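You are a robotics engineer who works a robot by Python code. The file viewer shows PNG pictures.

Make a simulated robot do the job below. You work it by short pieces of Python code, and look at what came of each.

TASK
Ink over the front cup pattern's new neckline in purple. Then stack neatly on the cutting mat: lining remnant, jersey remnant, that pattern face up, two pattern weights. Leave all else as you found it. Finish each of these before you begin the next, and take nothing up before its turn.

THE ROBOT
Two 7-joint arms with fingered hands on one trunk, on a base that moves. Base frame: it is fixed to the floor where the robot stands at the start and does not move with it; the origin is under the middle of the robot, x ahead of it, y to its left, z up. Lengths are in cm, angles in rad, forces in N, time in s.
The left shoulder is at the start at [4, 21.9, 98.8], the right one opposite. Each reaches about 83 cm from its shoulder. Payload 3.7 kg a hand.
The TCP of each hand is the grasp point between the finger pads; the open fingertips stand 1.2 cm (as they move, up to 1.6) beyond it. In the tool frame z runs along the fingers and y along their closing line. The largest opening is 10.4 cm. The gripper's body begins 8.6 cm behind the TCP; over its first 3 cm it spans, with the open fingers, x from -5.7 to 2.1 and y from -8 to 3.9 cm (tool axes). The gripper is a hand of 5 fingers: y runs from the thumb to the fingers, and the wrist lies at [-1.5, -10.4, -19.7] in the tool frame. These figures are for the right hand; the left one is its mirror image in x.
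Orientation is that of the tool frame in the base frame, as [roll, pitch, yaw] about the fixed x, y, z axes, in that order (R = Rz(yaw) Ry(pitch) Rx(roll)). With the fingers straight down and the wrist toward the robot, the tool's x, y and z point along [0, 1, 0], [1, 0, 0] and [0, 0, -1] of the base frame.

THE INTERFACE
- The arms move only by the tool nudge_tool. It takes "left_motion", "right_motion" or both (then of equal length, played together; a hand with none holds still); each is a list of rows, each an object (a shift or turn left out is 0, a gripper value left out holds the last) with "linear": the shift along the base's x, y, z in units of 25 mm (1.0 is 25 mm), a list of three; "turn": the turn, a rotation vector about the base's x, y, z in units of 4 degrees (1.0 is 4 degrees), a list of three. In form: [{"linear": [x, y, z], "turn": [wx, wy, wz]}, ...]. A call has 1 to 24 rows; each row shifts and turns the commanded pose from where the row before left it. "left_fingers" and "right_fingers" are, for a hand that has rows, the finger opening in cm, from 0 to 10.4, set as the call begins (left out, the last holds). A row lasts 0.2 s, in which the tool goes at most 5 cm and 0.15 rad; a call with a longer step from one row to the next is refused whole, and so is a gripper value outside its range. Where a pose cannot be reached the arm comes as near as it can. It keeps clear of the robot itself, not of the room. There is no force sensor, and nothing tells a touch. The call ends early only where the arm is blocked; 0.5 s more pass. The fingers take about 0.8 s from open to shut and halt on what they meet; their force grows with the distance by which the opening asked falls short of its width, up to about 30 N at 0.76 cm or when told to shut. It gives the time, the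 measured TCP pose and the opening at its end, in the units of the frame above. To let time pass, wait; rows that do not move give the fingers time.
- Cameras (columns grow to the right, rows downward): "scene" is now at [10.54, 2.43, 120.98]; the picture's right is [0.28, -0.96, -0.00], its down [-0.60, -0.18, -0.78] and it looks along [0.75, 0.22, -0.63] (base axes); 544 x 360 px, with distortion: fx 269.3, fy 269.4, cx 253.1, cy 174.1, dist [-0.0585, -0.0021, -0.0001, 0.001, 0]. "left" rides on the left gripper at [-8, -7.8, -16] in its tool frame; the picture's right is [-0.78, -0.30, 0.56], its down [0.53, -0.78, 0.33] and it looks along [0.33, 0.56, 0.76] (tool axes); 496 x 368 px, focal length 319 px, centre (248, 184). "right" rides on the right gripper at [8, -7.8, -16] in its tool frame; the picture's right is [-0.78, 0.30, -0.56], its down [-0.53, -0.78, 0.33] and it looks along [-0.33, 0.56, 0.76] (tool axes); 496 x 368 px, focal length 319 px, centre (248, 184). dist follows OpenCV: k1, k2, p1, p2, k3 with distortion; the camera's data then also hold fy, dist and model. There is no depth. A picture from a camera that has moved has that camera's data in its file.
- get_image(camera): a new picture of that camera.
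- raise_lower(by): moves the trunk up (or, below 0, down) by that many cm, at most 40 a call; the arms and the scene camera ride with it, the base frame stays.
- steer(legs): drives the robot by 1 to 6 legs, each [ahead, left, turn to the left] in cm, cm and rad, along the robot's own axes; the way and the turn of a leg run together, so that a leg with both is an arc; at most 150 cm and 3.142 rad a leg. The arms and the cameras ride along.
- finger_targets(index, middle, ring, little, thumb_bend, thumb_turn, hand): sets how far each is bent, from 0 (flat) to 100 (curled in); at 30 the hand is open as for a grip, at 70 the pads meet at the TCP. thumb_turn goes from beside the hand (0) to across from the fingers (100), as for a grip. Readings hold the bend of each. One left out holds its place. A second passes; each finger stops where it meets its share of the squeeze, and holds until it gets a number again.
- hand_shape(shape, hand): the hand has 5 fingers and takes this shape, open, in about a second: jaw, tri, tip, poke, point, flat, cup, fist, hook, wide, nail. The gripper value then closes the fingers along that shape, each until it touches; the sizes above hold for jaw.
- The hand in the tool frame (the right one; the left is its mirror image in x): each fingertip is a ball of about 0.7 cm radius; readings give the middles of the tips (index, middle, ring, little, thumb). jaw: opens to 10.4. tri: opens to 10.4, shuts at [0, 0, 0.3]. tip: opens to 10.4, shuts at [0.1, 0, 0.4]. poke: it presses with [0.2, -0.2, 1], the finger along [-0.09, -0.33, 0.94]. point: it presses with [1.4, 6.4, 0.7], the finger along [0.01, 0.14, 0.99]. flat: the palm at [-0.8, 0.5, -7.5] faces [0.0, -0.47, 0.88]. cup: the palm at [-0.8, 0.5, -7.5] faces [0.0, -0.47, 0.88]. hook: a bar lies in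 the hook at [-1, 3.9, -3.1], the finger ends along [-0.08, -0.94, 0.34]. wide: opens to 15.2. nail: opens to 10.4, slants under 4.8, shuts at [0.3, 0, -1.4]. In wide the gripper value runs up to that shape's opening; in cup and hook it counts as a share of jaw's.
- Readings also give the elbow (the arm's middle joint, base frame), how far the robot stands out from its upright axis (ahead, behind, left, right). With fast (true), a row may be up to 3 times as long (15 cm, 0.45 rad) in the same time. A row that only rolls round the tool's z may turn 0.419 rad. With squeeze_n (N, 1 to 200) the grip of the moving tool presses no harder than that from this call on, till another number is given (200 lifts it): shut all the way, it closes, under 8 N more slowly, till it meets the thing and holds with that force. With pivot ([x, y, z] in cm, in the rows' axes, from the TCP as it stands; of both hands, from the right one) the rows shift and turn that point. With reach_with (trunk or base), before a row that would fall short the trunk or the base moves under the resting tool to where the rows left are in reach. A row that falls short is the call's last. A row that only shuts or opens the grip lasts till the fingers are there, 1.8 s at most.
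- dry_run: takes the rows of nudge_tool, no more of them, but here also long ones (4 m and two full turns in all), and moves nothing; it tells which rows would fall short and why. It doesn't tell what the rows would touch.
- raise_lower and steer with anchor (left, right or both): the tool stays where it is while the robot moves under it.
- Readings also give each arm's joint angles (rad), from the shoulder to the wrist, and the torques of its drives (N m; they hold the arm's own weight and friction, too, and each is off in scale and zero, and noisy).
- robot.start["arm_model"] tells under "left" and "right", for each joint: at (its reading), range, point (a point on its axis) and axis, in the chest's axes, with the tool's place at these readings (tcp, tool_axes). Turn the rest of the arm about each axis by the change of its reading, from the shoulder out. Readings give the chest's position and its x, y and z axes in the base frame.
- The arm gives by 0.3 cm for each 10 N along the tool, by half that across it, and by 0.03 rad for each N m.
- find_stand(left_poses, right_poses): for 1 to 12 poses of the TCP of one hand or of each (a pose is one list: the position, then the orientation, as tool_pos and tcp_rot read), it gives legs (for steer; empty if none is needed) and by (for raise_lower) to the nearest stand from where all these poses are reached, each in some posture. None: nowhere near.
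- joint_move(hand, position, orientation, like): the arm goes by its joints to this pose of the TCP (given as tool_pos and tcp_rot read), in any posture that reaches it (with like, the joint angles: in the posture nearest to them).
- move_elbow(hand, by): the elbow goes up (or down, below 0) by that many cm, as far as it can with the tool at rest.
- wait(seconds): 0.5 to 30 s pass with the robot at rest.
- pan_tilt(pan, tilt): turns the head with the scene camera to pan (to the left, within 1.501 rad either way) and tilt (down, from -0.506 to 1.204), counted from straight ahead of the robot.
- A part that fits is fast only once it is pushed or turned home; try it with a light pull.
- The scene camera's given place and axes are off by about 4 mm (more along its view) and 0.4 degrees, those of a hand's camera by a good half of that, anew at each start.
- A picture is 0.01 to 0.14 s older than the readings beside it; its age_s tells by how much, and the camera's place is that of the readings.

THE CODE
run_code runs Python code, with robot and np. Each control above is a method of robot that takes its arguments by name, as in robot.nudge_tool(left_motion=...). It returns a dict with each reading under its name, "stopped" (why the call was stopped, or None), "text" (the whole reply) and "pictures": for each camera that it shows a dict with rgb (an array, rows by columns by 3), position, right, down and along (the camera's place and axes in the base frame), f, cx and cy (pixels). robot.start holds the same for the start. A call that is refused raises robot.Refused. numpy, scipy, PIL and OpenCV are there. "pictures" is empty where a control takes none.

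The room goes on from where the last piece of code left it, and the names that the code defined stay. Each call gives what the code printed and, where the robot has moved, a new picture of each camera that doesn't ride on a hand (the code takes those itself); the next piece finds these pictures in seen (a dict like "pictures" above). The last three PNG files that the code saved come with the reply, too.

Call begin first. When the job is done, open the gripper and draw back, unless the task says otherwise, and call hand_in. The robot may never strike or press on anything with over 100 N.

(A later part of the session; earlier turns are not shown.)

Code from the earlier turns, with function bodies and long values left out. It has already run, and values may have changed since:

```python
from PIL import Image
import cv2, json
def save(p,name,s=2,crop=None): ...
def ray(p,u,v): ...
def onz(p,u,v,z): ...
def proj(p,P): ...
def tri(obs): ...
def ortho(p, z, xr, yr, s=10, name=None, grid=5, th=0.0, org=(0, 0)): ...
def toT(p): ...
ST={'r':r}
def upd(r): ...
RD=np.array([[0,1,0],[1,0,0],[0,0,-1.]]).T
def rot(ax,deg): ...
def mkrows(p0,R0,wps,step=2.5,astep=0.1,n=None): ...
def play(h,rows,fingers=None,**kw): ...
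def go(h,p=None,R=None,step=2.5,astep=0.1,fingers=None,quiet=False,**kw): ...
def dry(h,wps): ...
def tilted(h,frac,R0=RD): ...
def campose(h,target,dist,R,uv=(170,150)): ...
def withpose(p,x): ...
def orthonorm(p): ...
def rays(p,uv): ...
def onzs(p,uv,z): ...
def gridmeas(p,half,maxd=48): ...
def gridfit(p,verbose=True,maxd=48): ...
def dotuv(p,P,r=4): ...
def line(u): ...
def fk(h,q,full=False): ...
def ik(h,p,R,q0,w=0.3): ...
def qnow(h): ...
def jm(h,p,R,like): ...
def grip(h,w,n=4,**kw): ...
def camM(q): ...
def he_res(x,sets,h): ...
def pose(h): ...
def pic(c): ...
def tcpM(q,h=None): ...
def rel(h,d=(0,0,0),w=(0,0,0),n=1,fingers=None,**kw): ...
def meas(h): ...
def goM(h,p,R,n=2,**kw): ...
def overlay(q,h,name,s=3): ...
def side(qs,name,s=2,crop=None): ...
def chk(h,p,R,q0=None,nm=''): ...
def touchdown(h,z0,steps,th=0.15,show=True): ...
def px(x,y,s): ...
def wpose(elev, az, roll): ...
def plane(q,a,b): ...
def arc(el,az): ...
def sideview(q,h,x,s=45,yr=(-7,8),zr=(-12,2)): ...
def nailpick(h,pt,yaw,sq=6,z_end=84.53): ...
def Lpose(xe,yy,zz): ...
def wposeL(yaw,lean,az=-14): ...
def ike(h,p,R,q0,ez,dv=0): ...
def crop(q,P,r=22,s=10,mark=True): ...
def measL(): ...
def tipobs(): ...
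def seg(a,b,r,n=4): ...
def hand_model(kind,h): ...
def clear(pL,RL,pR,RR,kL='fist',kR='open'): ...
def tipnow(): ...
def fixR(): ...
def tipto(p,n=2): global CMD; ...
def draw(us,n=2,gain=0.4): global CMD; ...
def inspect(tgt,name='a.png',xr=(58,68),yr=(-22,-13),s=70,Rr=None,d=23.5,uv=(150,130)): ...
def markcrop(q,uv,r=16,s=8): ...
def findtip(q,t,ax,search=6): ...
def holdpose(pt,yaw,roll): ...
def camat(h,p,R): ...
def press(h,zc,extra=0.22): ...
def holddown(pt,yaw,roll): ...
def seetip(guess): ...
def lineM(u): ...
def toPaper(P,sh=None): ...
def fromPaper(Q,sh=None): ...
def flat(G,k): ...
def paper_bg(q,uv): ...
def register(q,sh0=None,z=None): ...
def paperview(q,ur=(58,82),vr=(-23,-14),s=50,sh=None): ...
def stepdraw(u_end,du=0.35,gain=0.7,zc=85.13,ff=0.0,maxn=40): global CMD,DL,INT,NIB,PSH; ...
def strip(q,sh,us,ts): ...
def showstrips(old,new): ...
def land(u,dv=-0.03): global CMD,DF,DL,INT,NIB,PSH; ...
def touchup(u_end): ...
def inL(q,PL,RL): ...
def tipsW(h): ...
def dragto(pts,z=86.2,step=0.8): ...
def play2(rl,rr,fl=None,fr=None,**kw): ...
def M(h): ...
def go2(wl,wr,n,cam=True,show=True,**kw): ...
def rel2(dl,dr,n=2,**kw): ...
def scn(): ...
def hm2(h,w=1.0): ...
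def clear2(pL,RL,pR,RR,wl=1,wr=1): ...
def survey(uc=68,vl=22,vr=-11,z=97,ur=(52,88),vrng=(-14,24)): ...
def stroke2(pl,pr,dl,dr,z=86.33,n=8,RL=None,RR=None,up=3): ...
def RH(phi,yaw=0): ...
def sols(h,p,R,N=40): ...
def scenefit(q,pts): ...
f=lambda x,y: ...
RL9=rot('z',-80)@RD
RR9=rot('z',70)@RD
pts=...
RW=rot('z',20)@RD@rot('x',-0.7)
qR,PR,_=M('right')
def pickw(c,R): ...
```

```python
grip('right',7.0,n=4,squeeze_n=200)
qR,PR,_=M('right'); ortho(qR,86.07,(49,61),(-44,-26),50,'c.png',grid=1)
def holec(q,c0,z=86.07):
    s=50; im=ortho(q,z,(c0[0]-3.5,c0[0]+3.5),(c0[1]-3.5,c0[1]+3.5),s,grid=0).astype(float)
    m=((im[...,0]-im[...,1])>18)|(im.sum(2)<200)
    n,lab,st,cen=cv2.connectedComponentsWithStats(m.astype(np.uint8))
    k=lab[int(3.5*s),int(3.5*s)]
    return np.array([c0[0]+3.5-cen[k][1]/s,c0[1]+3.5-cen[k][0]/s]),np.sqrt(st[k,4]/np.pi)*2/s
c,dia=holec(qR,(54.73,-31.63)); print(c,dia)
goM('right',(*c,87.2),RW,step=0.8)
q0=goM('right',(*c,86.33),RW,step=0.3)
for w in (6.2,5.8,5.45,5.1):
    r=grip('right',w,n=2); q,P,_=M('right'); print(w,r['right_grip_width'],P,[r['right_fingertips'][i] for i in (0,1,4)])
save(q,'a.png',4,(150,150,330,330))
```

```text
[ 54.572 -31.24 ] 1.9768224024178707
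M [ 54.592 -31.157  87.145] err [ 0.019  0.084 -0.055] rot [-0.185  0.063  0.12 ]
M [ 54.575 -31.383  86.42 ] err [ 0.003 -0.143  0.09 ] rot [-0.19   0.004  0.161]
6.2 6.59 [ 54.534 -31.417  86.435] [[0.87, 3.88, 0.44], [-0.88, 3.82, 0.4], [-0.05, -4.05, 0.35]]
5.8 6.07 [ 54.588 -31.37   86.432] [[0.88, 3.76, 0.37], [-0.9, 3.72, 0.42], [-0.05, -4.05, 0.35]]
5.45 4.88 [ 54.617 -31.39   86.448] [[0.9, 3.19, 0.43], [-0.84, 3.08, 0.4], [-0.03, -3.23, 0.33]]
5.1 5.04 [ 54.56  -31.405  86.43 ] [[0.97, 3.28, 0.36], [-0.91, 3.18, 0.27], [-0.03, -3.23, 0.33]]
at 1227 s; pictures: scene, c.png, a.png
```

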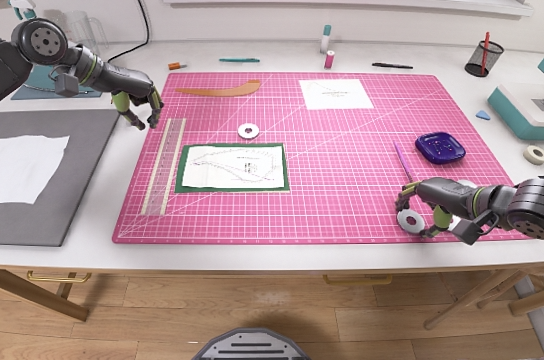

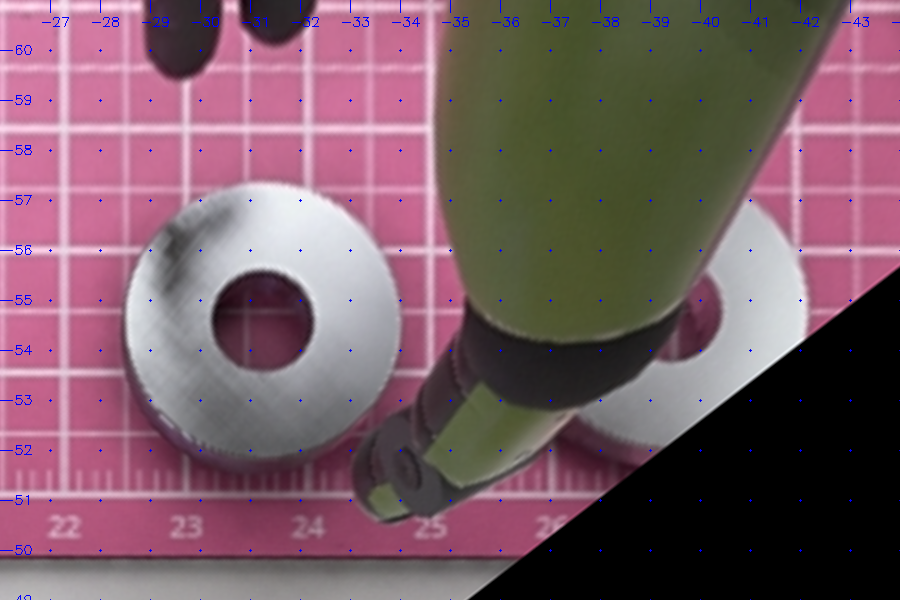

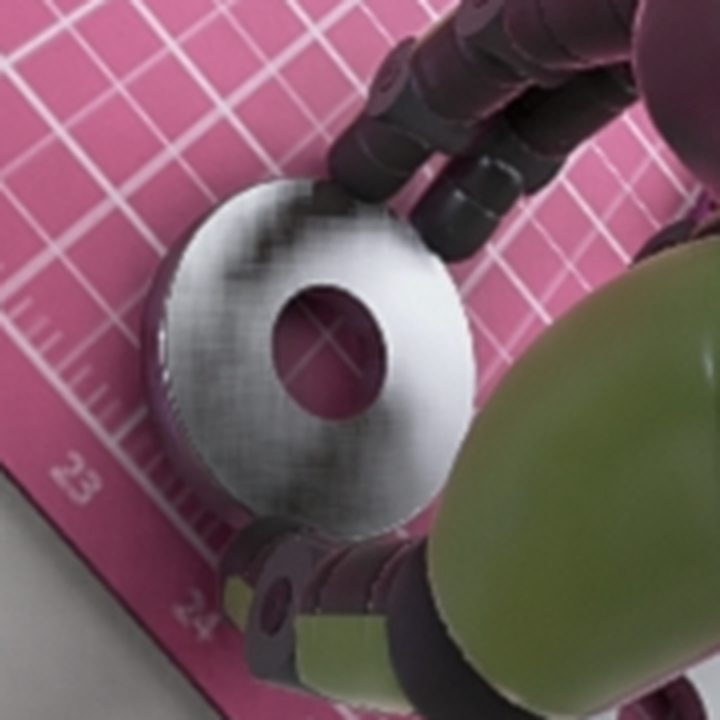

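```python
r=grip('right',4.78,n=2); q0,P,_=M('right'); print(r['right_grip_width'],P,[r['right_fingertips'][i] for i in (0,1,4)])
r=rel('right',(0,0,0.75),n=3); q1,P,_=M('right'); print(r['right_grip_width'],P,[r['right_fingertips'][i] for i in (0,1,4)])
r=upd(robot.wait(seconds=1.5)); q2,P,_=M('right'); print(r['right_grip_width'],P,[r['right_fingertips'][i] for i in (0,1,4)])
side([q0,q1,q2],'a.png',3.5,(150,150,330,330))
```

```text
4.64 [ 54.573 -31.395  86.484] [[0.97, 3.26, 0.47], [-0.87, 3.09, 0.42], [-0.02, -2.98, 0.3]]
4.61 [ 54.556 -31.341  87.147] [[0.9, 3.11, 0.46], [-0.87, 3.09, 0.42], [-0.03, -3.15, 0.33]]
4.67 [ 54.55  -31.338  87.136] [[0.9, 3.11, 0.46], [-0.87, 3.09, 0.42], [-0.01, -3.24, 0.27]]
at 1231 s; pictures: scene, a.png
```

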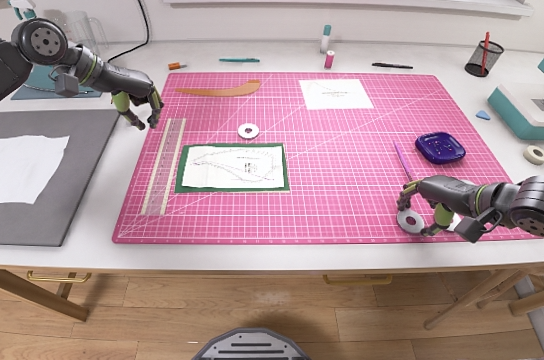

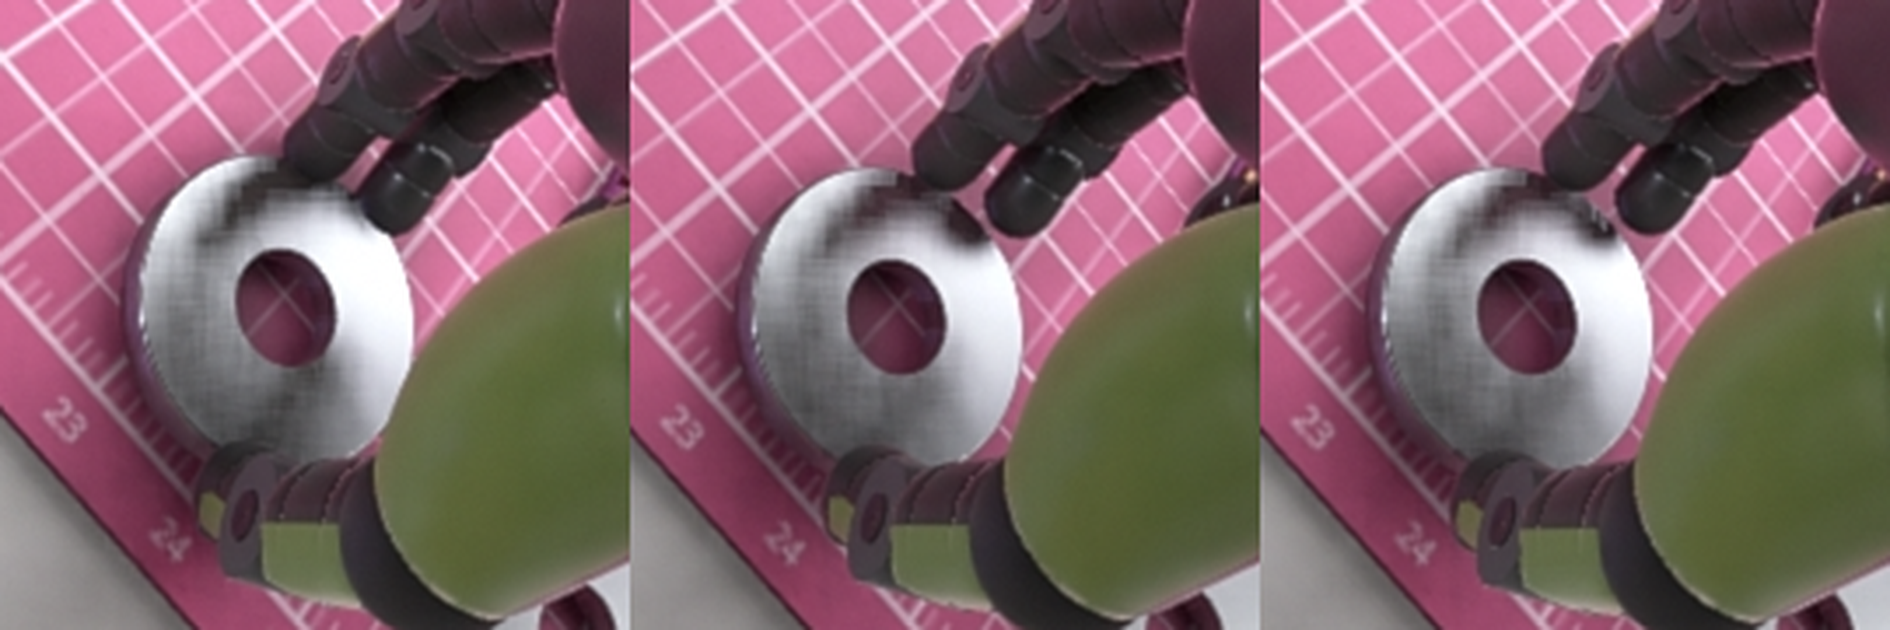

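```python
grip('right',6.0,n=2)
rel('right',(0,0,4),n=4)
upd(robot.hand_shape(shape='nail',hand='right'))
ims=[]
for w in (5.6,4.6,3.6,2.8,2.0,1.4):
    r=grip('right',w,n=3); print(w,r['right_grip_width'],[r['right_fingertips'][i] for i in (0,1,4)],r['right_bend'])
    ims.append(pic('right'))
side(ims[:3],'a.png',3,(150,130,350,340)); side(ims[3:],'b.png',3,(150,130,350,340))
```

```text
5.6 5.59 [[-0.05, 3.56, -0.81], [-0.89, -0.4, -4.73], [0.04, -3.66, -0.89]] [53.0, 93.0, 95.0, 96.0, 38.0, 100.0]
4.6 4.61 [[0.09, 3.0, -1.43], [-0.89, -0.4, -4.73], [0.05, -3.03, -1.54]] [61.0, 93.0, 95.0, 96.0, 39.0, 100.0]
3.6 3.57 [[0.2, 2.55, -1.38], [-0.89, -0.4, -4.73], [0.19, -2.63, -1.57]] [67.0, 93.0, 95.0, 96.0, 47.0, 100.0]
2.8 2.78 [[0.19, 2.1, -1.41], [-0.89, -0.4, -4.73], [0.21, -2.18, -1.43]] [71.0, 93.0, 95.0, 96.0, 50.0, 100.0]
2.0 1.93 [[0.2, 1.77, -1.32], [-0.89, -0.4, -4.73], [0.28, -1.79, -1.58]] [72.0, 93.0, 95.0, 96.0, 50.0, 100.0]
1.4 1.39 [[0.37, 1.35, -1.37], [-0.89, -0.4, -4.73], [0.16, -1.5, -1.5]] [73.0, 93.0, 95.0, 96.0, 50.0, 100.0]
at 1242 s; pictures: scene, a.png, b.png
```

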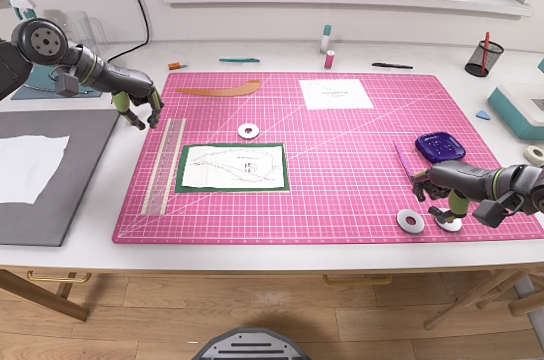

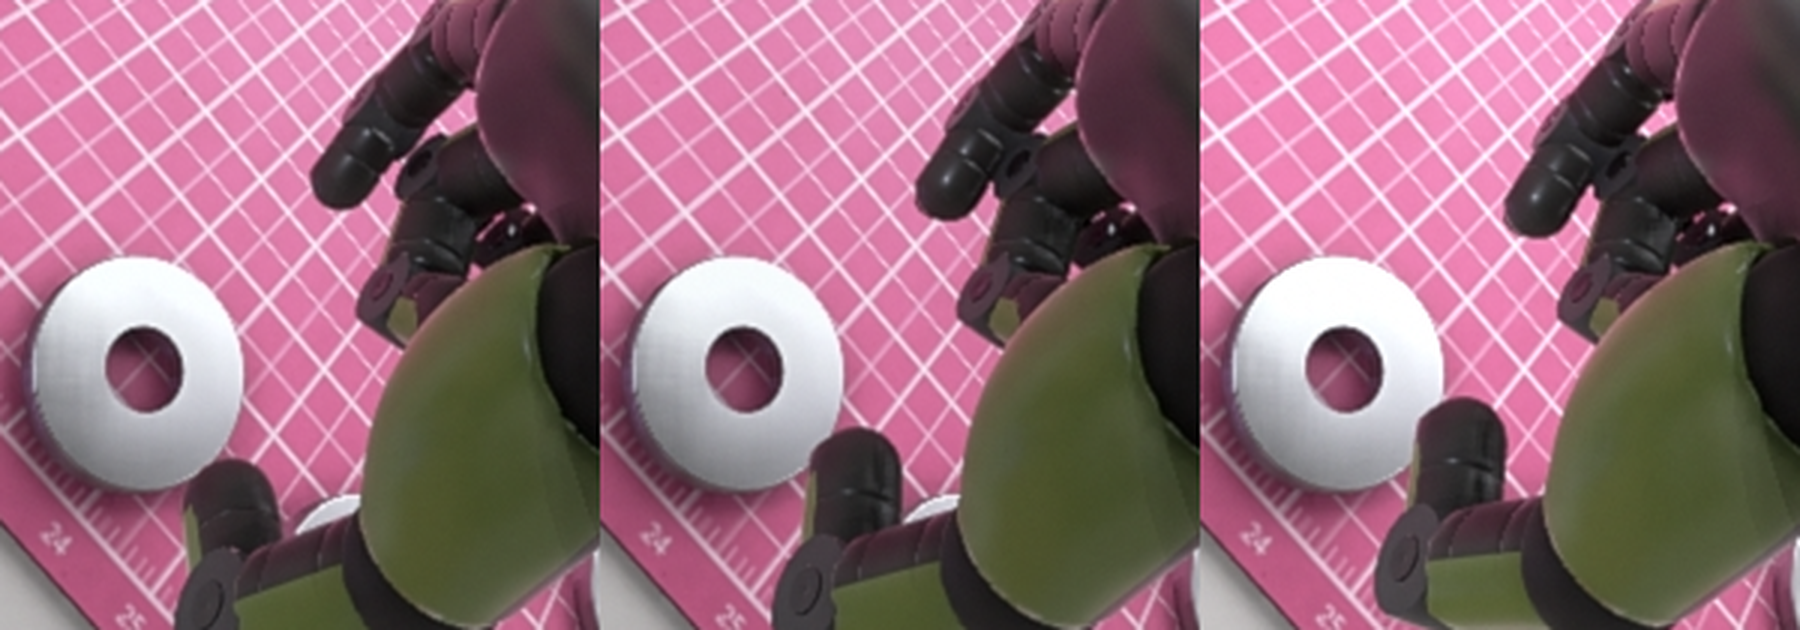

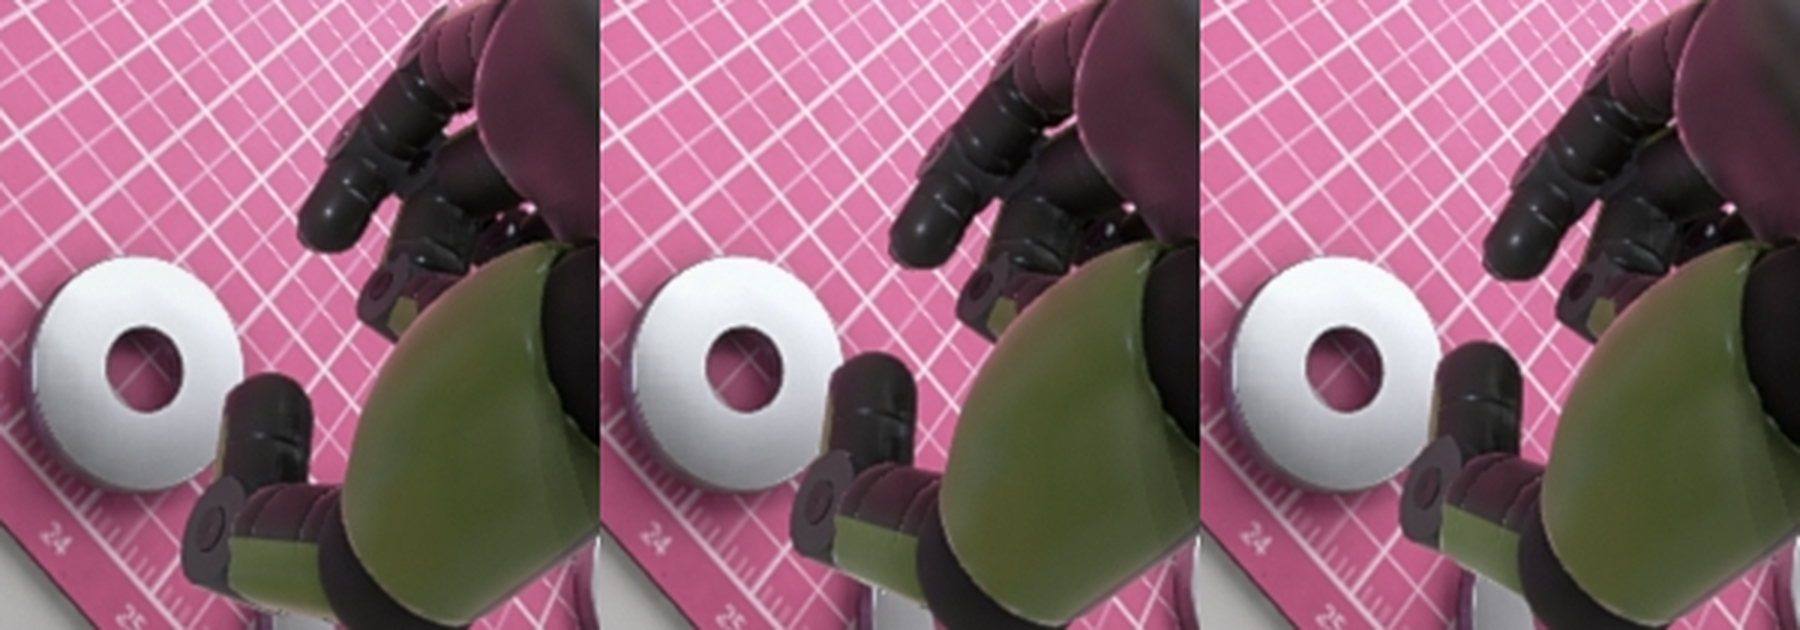

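```python
RN=rot('z',20)@RD
def tipz(): t=ST['r']['right_fingertips']; return (t[0][2]+t[4][2])/2
r=grip('right',5.9,n=3); print([r['right_fingertips'][i] for i in (0,4)])
qR,PR,_=M('right'); c,dia=holec(qR,(54.6,-31.3)); print(c,dia)
goM('right',(*c,86.0+tipz()+1.2),RN,step=0.8)
goM('right',(*c,86.0+tipz()+0.5),RN,step=0.3)
q0=goM('right',(*c,86.0+tipz()-0.03),RN,step=0.3)
ims=[q0]
for w in (5.55,5.2):
    r=rel('right',(0,0,-0.3),n=2,fingers=w); q,P,_=M('right'); ims.append(q)
    print(w,r['right_grip_width'],P,[r['right_fingertips'][i] for i in (0,4)],'tip z',P[2]-tipz())
side(ims,'a.png',3,(150,130,350,340))
```

```text
[[0.01, 3.77, -0.5], [-0.03, -3.69, -0.61]]
[ 54.537 -31.027] 1.9760493505461338
M [ 54.556 -31.21   86.486] err [ 0.019 -0.182 -0.159] rot [ 0.192  0.208 -0.239]
M [ 54.547 -30.99   86.08 ] err [0.01  0.037 0.135] rot [ 0.208 -0.263 -0.232]
M [ 54.519 -30.988  85.563] err [-0.019  0.039  0.148] rot [-0.308 -0.253  0.281]
5.55 5.61 [ 54.45  -31.018  85.333] [[0.04, 3.03, -0.8], [0.0, -3.32, -0.87]] tip z 86.1684334406259
5.2 5.42 [ 54.492 -30.994  85.142] [[0.0, 2.95, -0.89], [-0.07, -3.3, -1.0]] tip z 86.08660225878015
at 1249 s; pictures: scene, a.png
```

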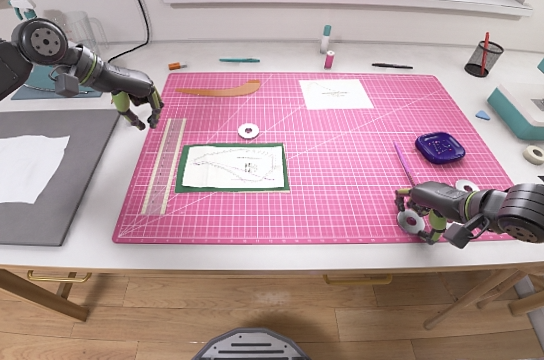

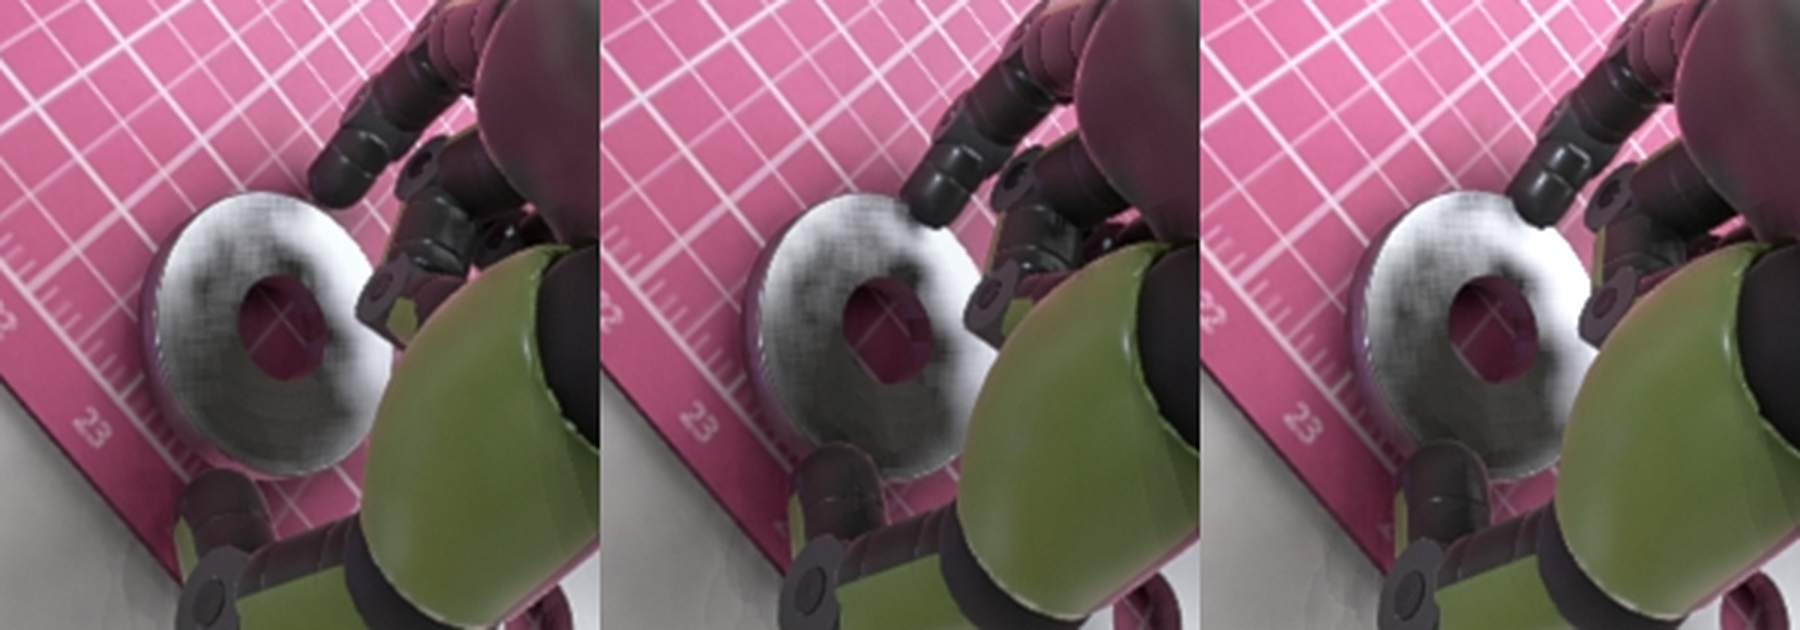

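```python
overlay(q,'right','o.png',5)
im=Image.open('o.png').crop((900,700,1600,1600)); im.save('a.png')
c2,dia=holec(q,(54.5,-31.0)); print(c2,dia); print(tipsW('right')[3][[0,4]])
upd(robot.pan_tilt(pan=-0.7,tilt=0.9)); qs=pic('scene'); uv=proj(qs,np.array([54.5,-31,86])); x,y=int(uv[0]),int(uv[1])
save(qs,'b.png',8,(x-50,y-55,x+70,y+40))
```

```text
[ 53.894 -30.422] 5.878411455836714
[[ 57.255 -29.966  86.038]
 [ 51.416 -32.197  86.134]]
at 1250 s; pictures: scene, a.png, b.png
```

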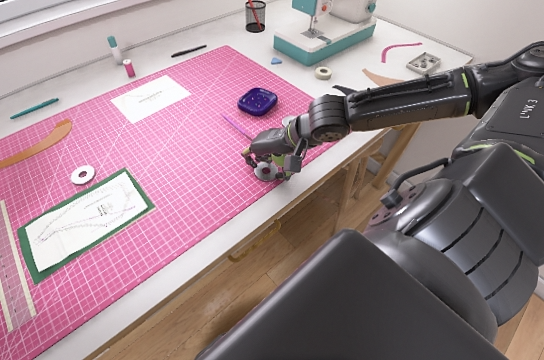

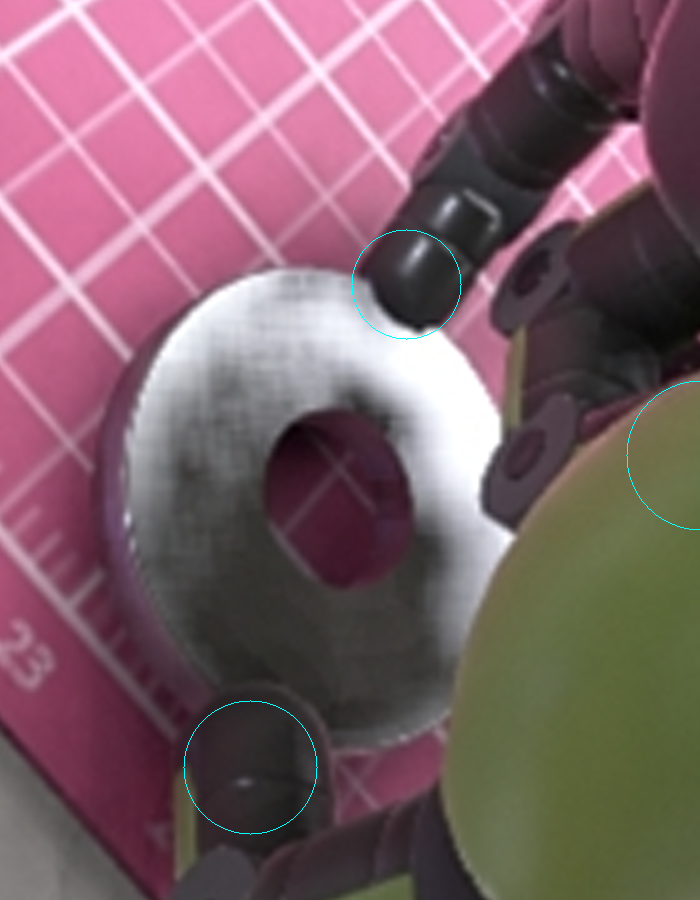

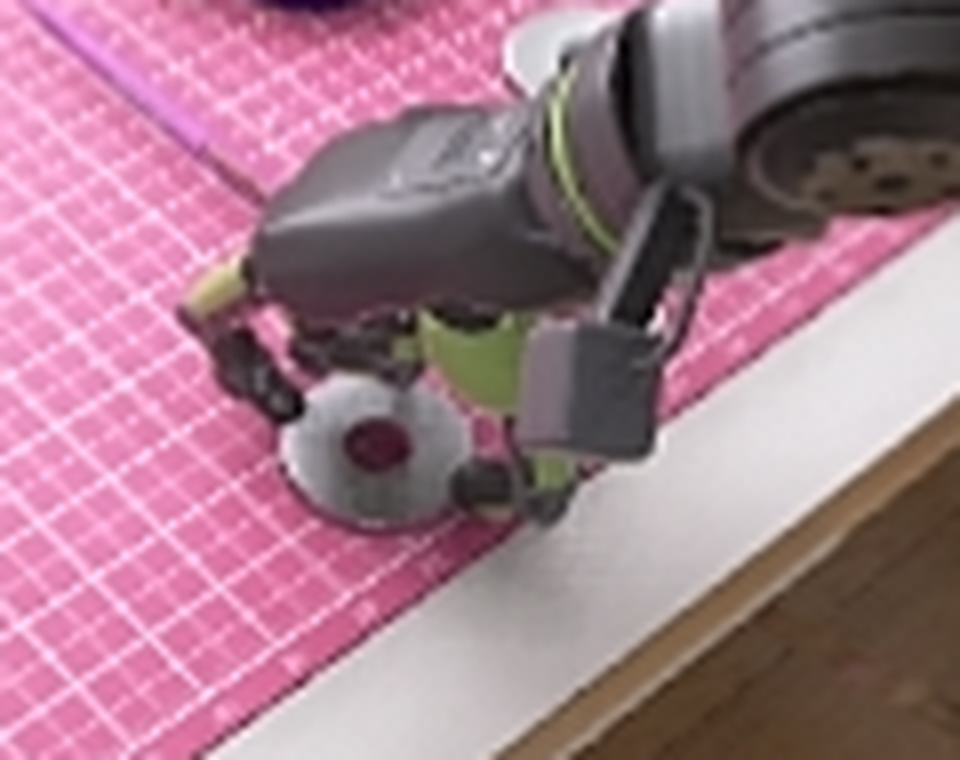

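```python
r=grip('right',0,n=4,squeeze_n=6); q0,P,_=M('right'); print(r['right_grip_width'],P,[r['right_fingertips'][i] for i in (0,4)],'tip z',P[2]-tipz())
r=rel('right',(0,0,1.0),n=2); q1,P,_=M('right'); print(r['right_grip_width'],P,[r['right_fingertips'][i] for i in (0,4)],'tip z',P[2]-tipz())
side([q0,q1],'a.png',4,(150,130,350,340))
qs=pic('scene'); save(qs,'b.png',8,(x-50,y-55,x+70,y+40))
```

```text
5.27 [ 54.454 -31.022  84.964] [[-0.04, 3.09, -1.07], [-0.02, -3.35, -1.2]] tip z 86.09851321576271
5.29 [ 54.528 -31.037  85.791] [[-0.04, 3.1, -1.0], [0.08, -3.18, -1.1]] tip z 86.84144102742961
at 1252 s; pictures: scene, a.png, b.png
```

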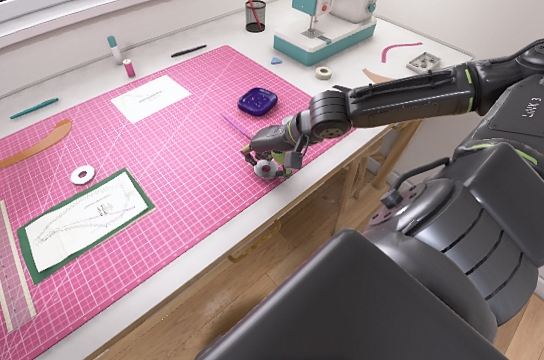

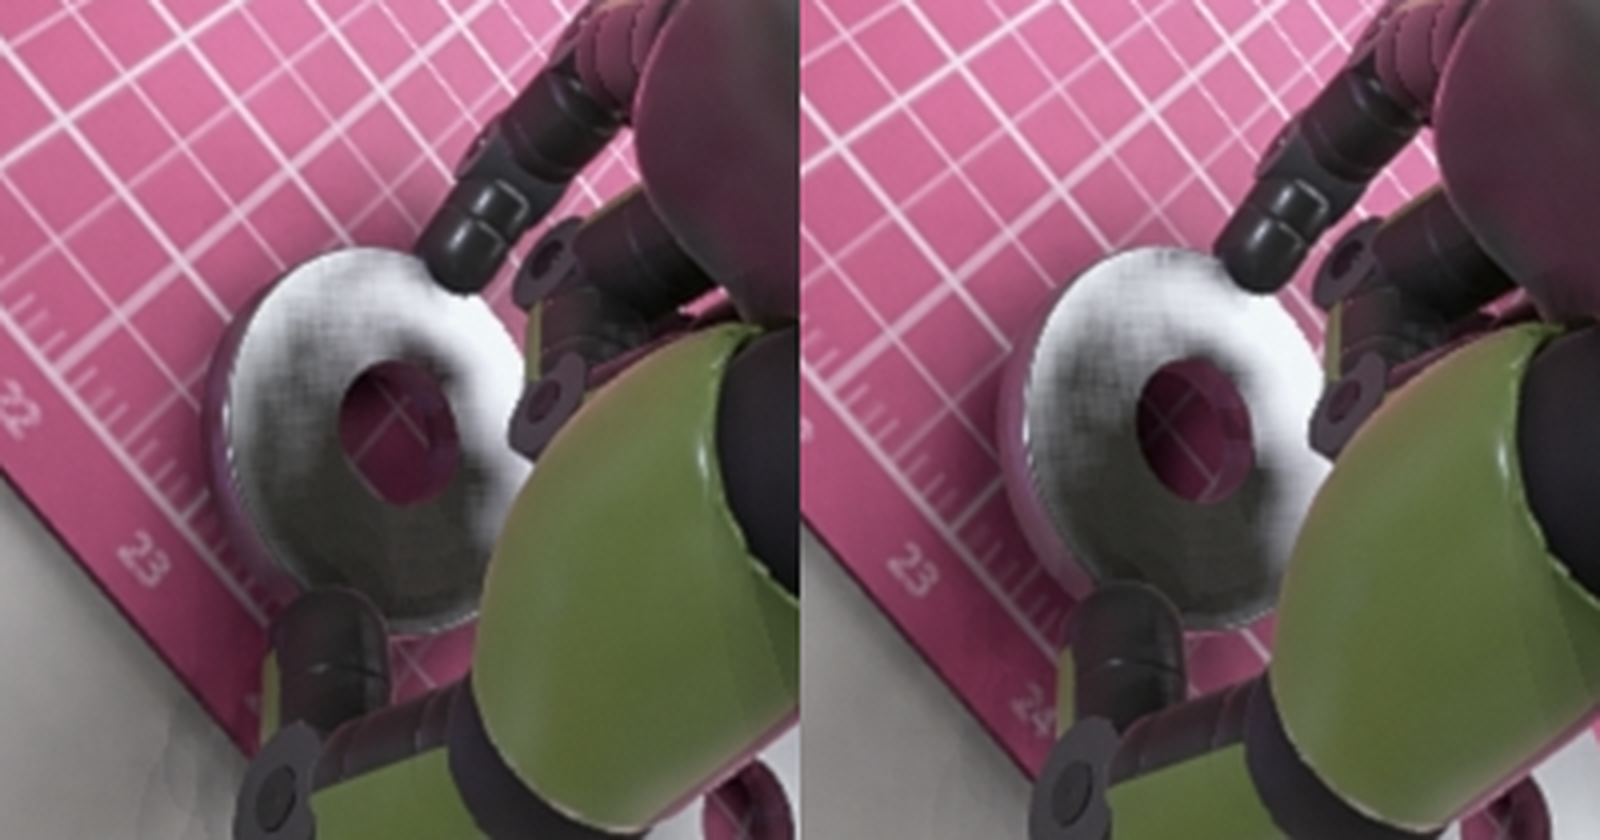

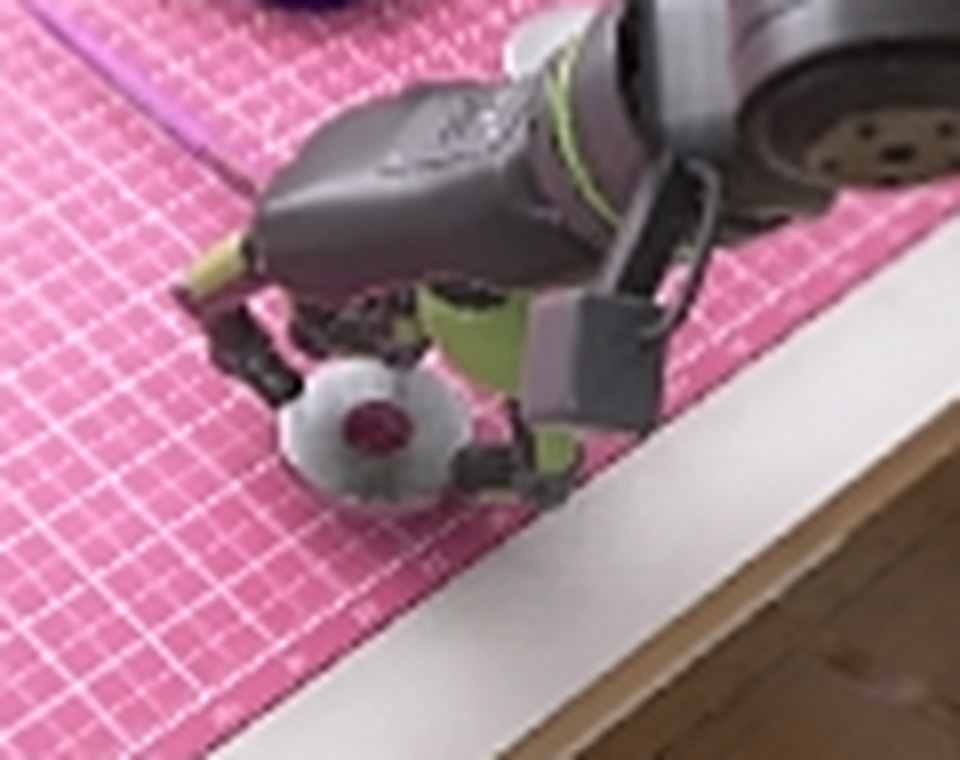

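```python
upd(robot.pan_tilt(pan=0,tilt=0.9))
q2,P,_=M('right'); r=ST['r']; print(r['right_grip_width'],P,[r['right_fingertips'][i] for i in (0,4)])
side([q1,q2],'c.png',4,(150,130,350,340))
qR=pic('right')
p0,R0=pose('left'); print(p0)
go('left',(68,33,101),rot('z',-70)@RD,step=4)
q3,P,_=M('right'); r=ST['r']; print(r['right_grip_width'],P,[r['right_fingertips'][i] for i in (0,4)])
side([q1,q3],'c.png',4,(150,130,350,340))
```

```text
5.29 [ 54.528 -31.046  85.773] [[0.07, 3.1, -1.03], [0.08, -3.18, -1.1]]
[71.918 24.073 97.   ]
left at [ 68.032  33.08  101.27 ] err [0.032 0.08  0.27 ] ang 0.46 w 0.64
5.29 [ 54.469 -30.997  85.78 ] [[0.07, 3.1, -1.03], [0.08, -3.18, -1.1]]
at 1254 s; pictures: scene, c.png
```

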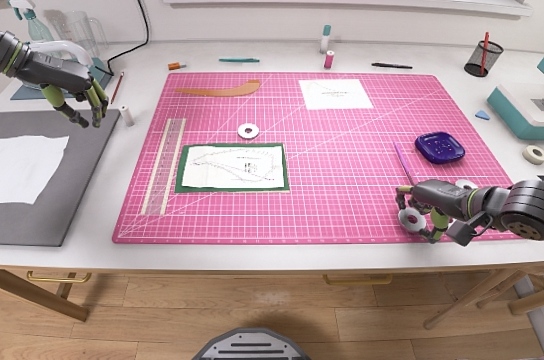

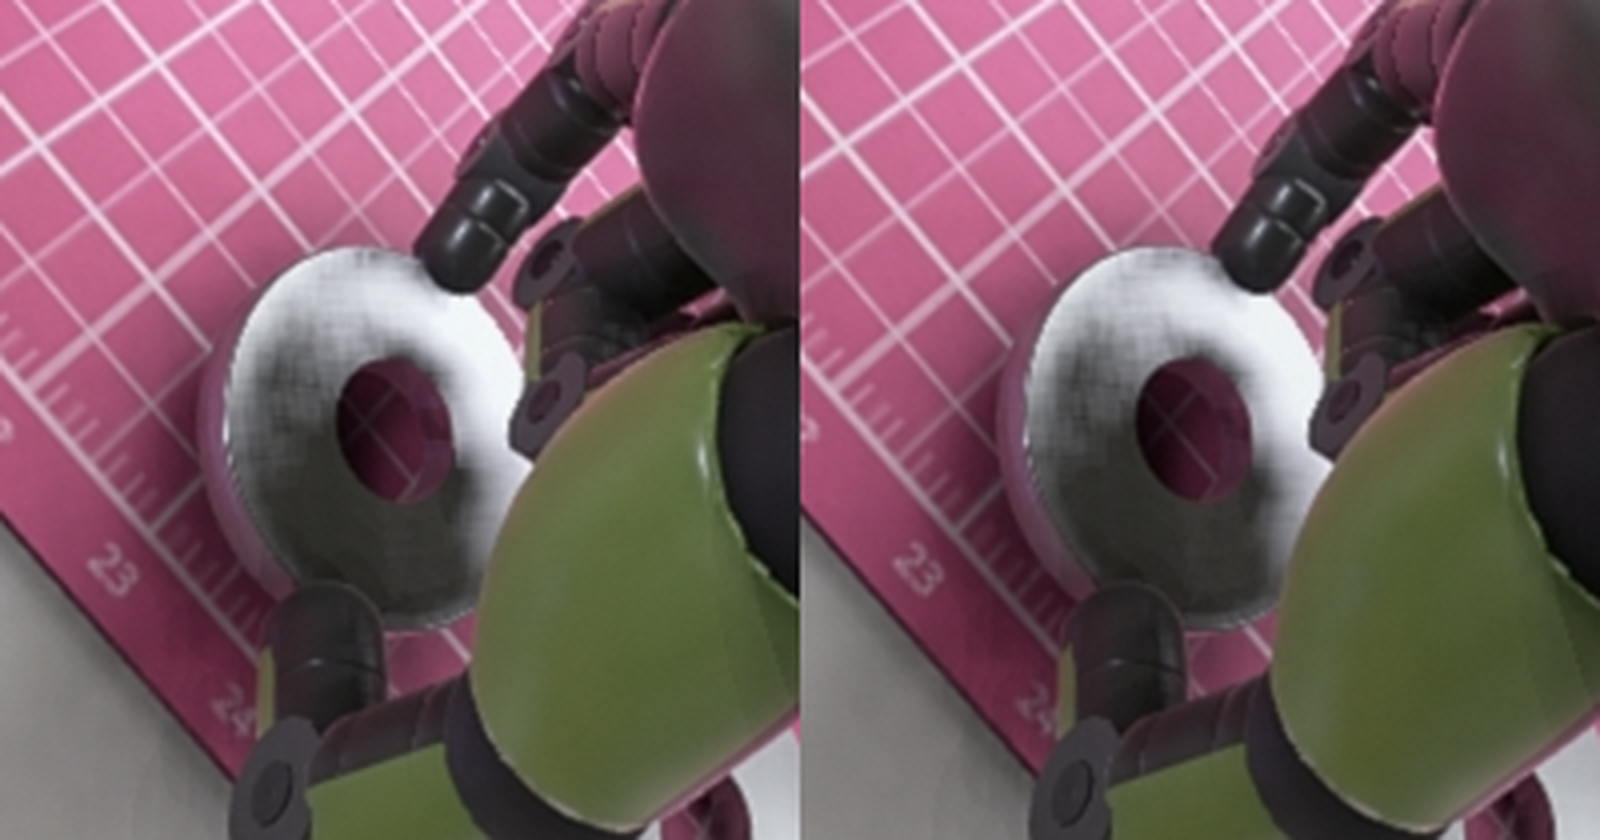

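```python
RP4=rot('z',40)@RD
p0,R0=pose('right')
play('right',mkrows(p0,R0,[((55,-30,87.6),RN),((63,-16,87.6),rot('z',30)@RD),((69.65,11.3,87.6),RP4)],step=2.0))
qR=goM('right',(69.65,11.3,85.9),RP4,step=0.5)
print(ST['r']['right_grip_width'],ST['r']['right_joint angles'])
side([pic('left'),qR],'a.png',2)
```

```text
M [69.561 11.256 85.785] err [-0.089 -0.044 -0.115] rot [0.346 0.089 0.022]
0.0 [0.965, 0.122, -1.051, 1.543, 0.648, -1.316, 0.436]
at 1263 s; pictures: scene, a.png
```

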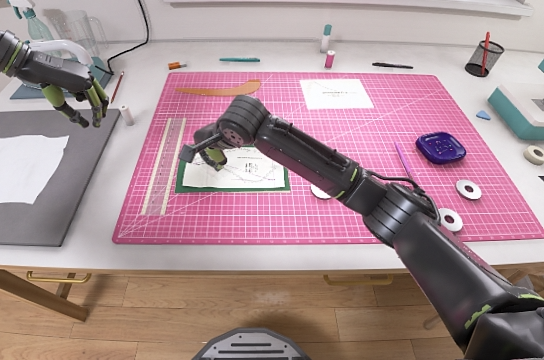

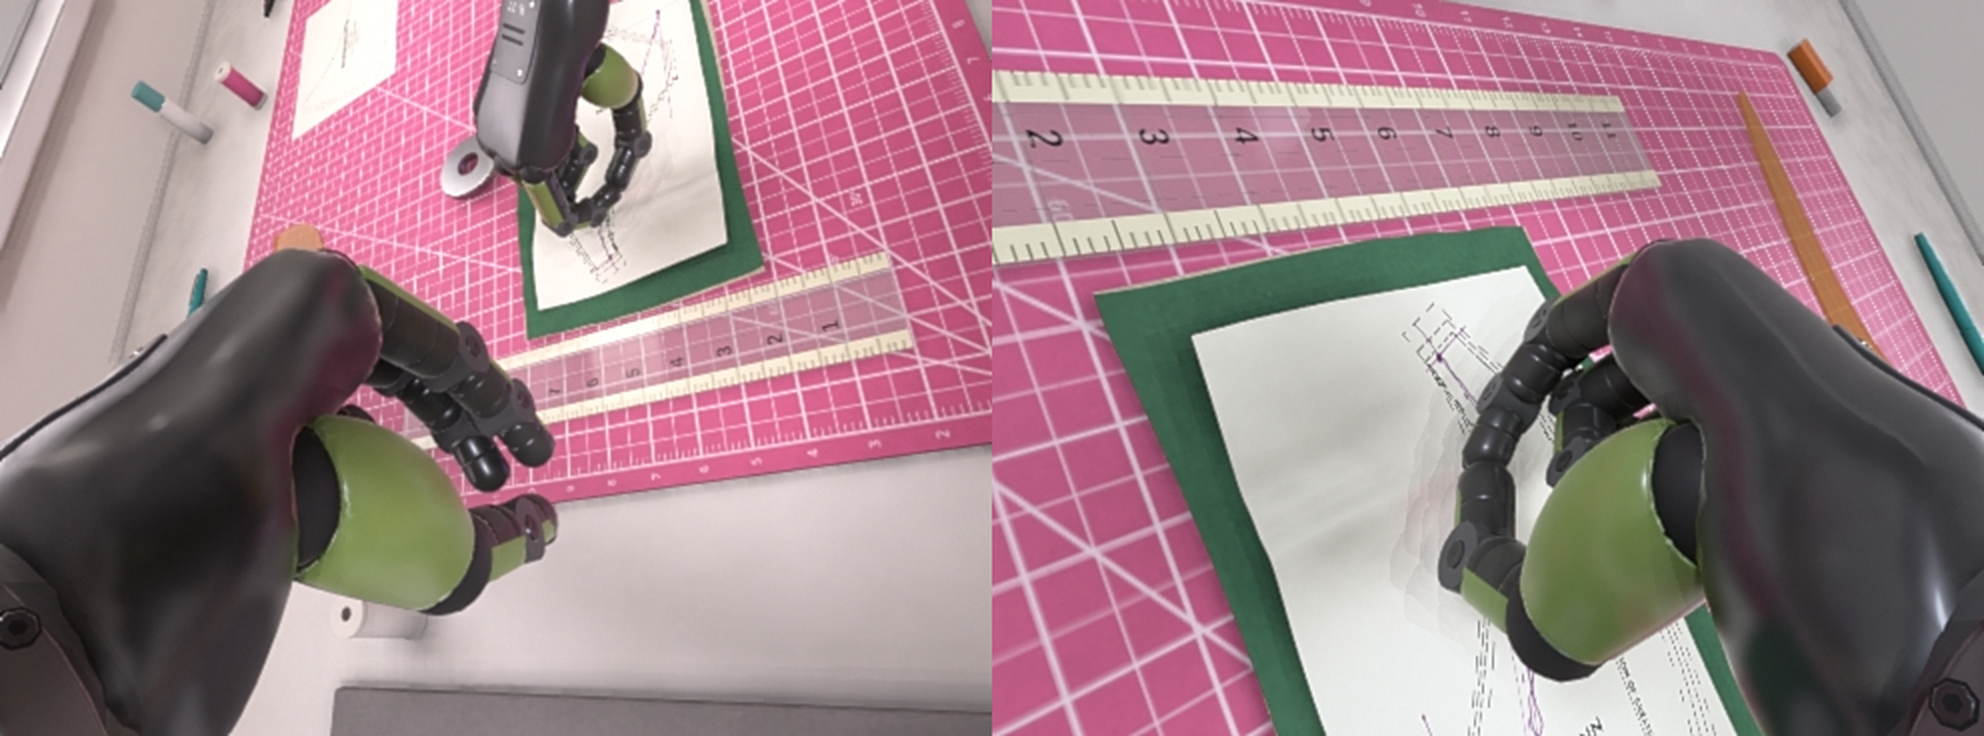

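```python
rel('right',(0,0,4),n=4)
go('right',(62,-22,97),rot('z',60)@RD)
upd(robot.hand_shape(shape='point',hand='right')); grip('right',0,n=1,squeeze_n=200)
qR,PR,_=M('right'); save(qR,'a.png',2); ortho(qR,86.07,(48,80),(-30,10),22,'c.png',grid=2)
print(ST['r']['right_fingertips'],ST['r']['right_shape'])
```

```text
right at [ 62.09  -21.907  97.14 ] err [0.09  0.093 0.14 ] ang 0.13 w 0.0
[[1.46, 6.3, -0.09], [-1.05, -0.72, -5.65], [-2.57, -0.99, -6.16], [-3.71, -1.05, -6.46], [1.83, 3.08, -2.67]] point
at 1269 s; pictures: scene, a.png, c.png
```

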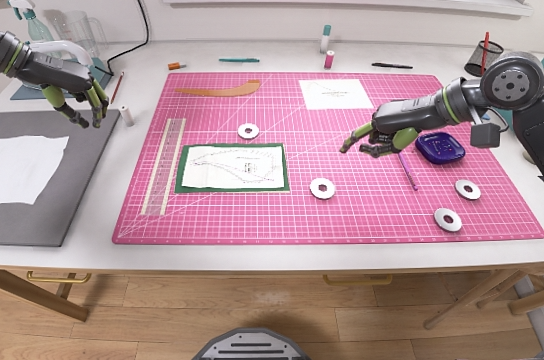

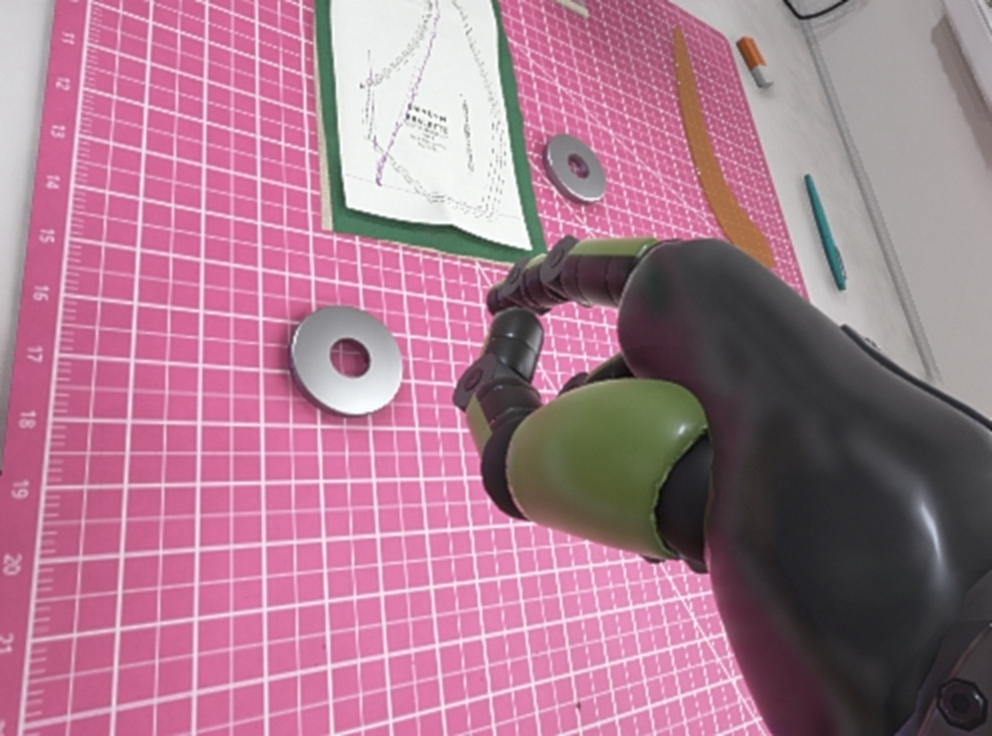

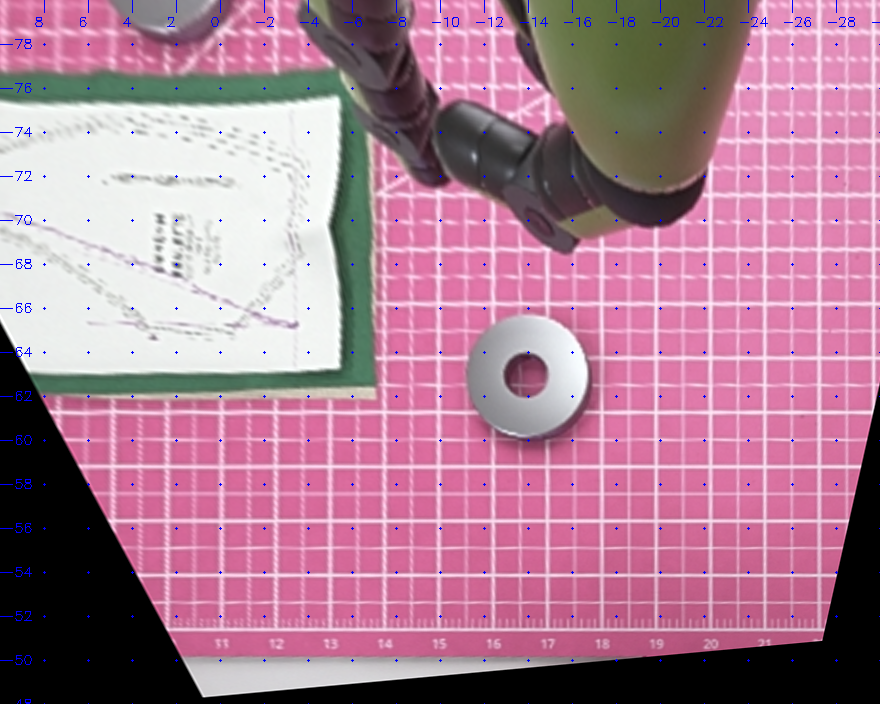

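```python
q=pic('scene'); save(q['rgb'],'a.png') if False else None
```

```text
at 1269 s; pictures: none, as the robot has not moved
```

```python
qs=pic('scene'); save(qs,'a.png',2)
q,P,R,T=tipsW('right'); save(q,'b.png',2); print(P,T[0],ST['r']['right_joint angles'])
ortho(qs,85.3,(42,92),(-55,35),12,'c.png')
print(RD)
```

```text
[ 61.945 -22.001  97.151] [ 63.84  -15.818  97.256] [0.808, 1.054, -0.506, 1.97, 1.585, -1.421, -0.333]
[[ 0.  1.  0.]
 [ 1.  0.  0.]
 [ 0.  0. -1.]]
at 1269 s; pictures: a.png, b.png, c.png
```

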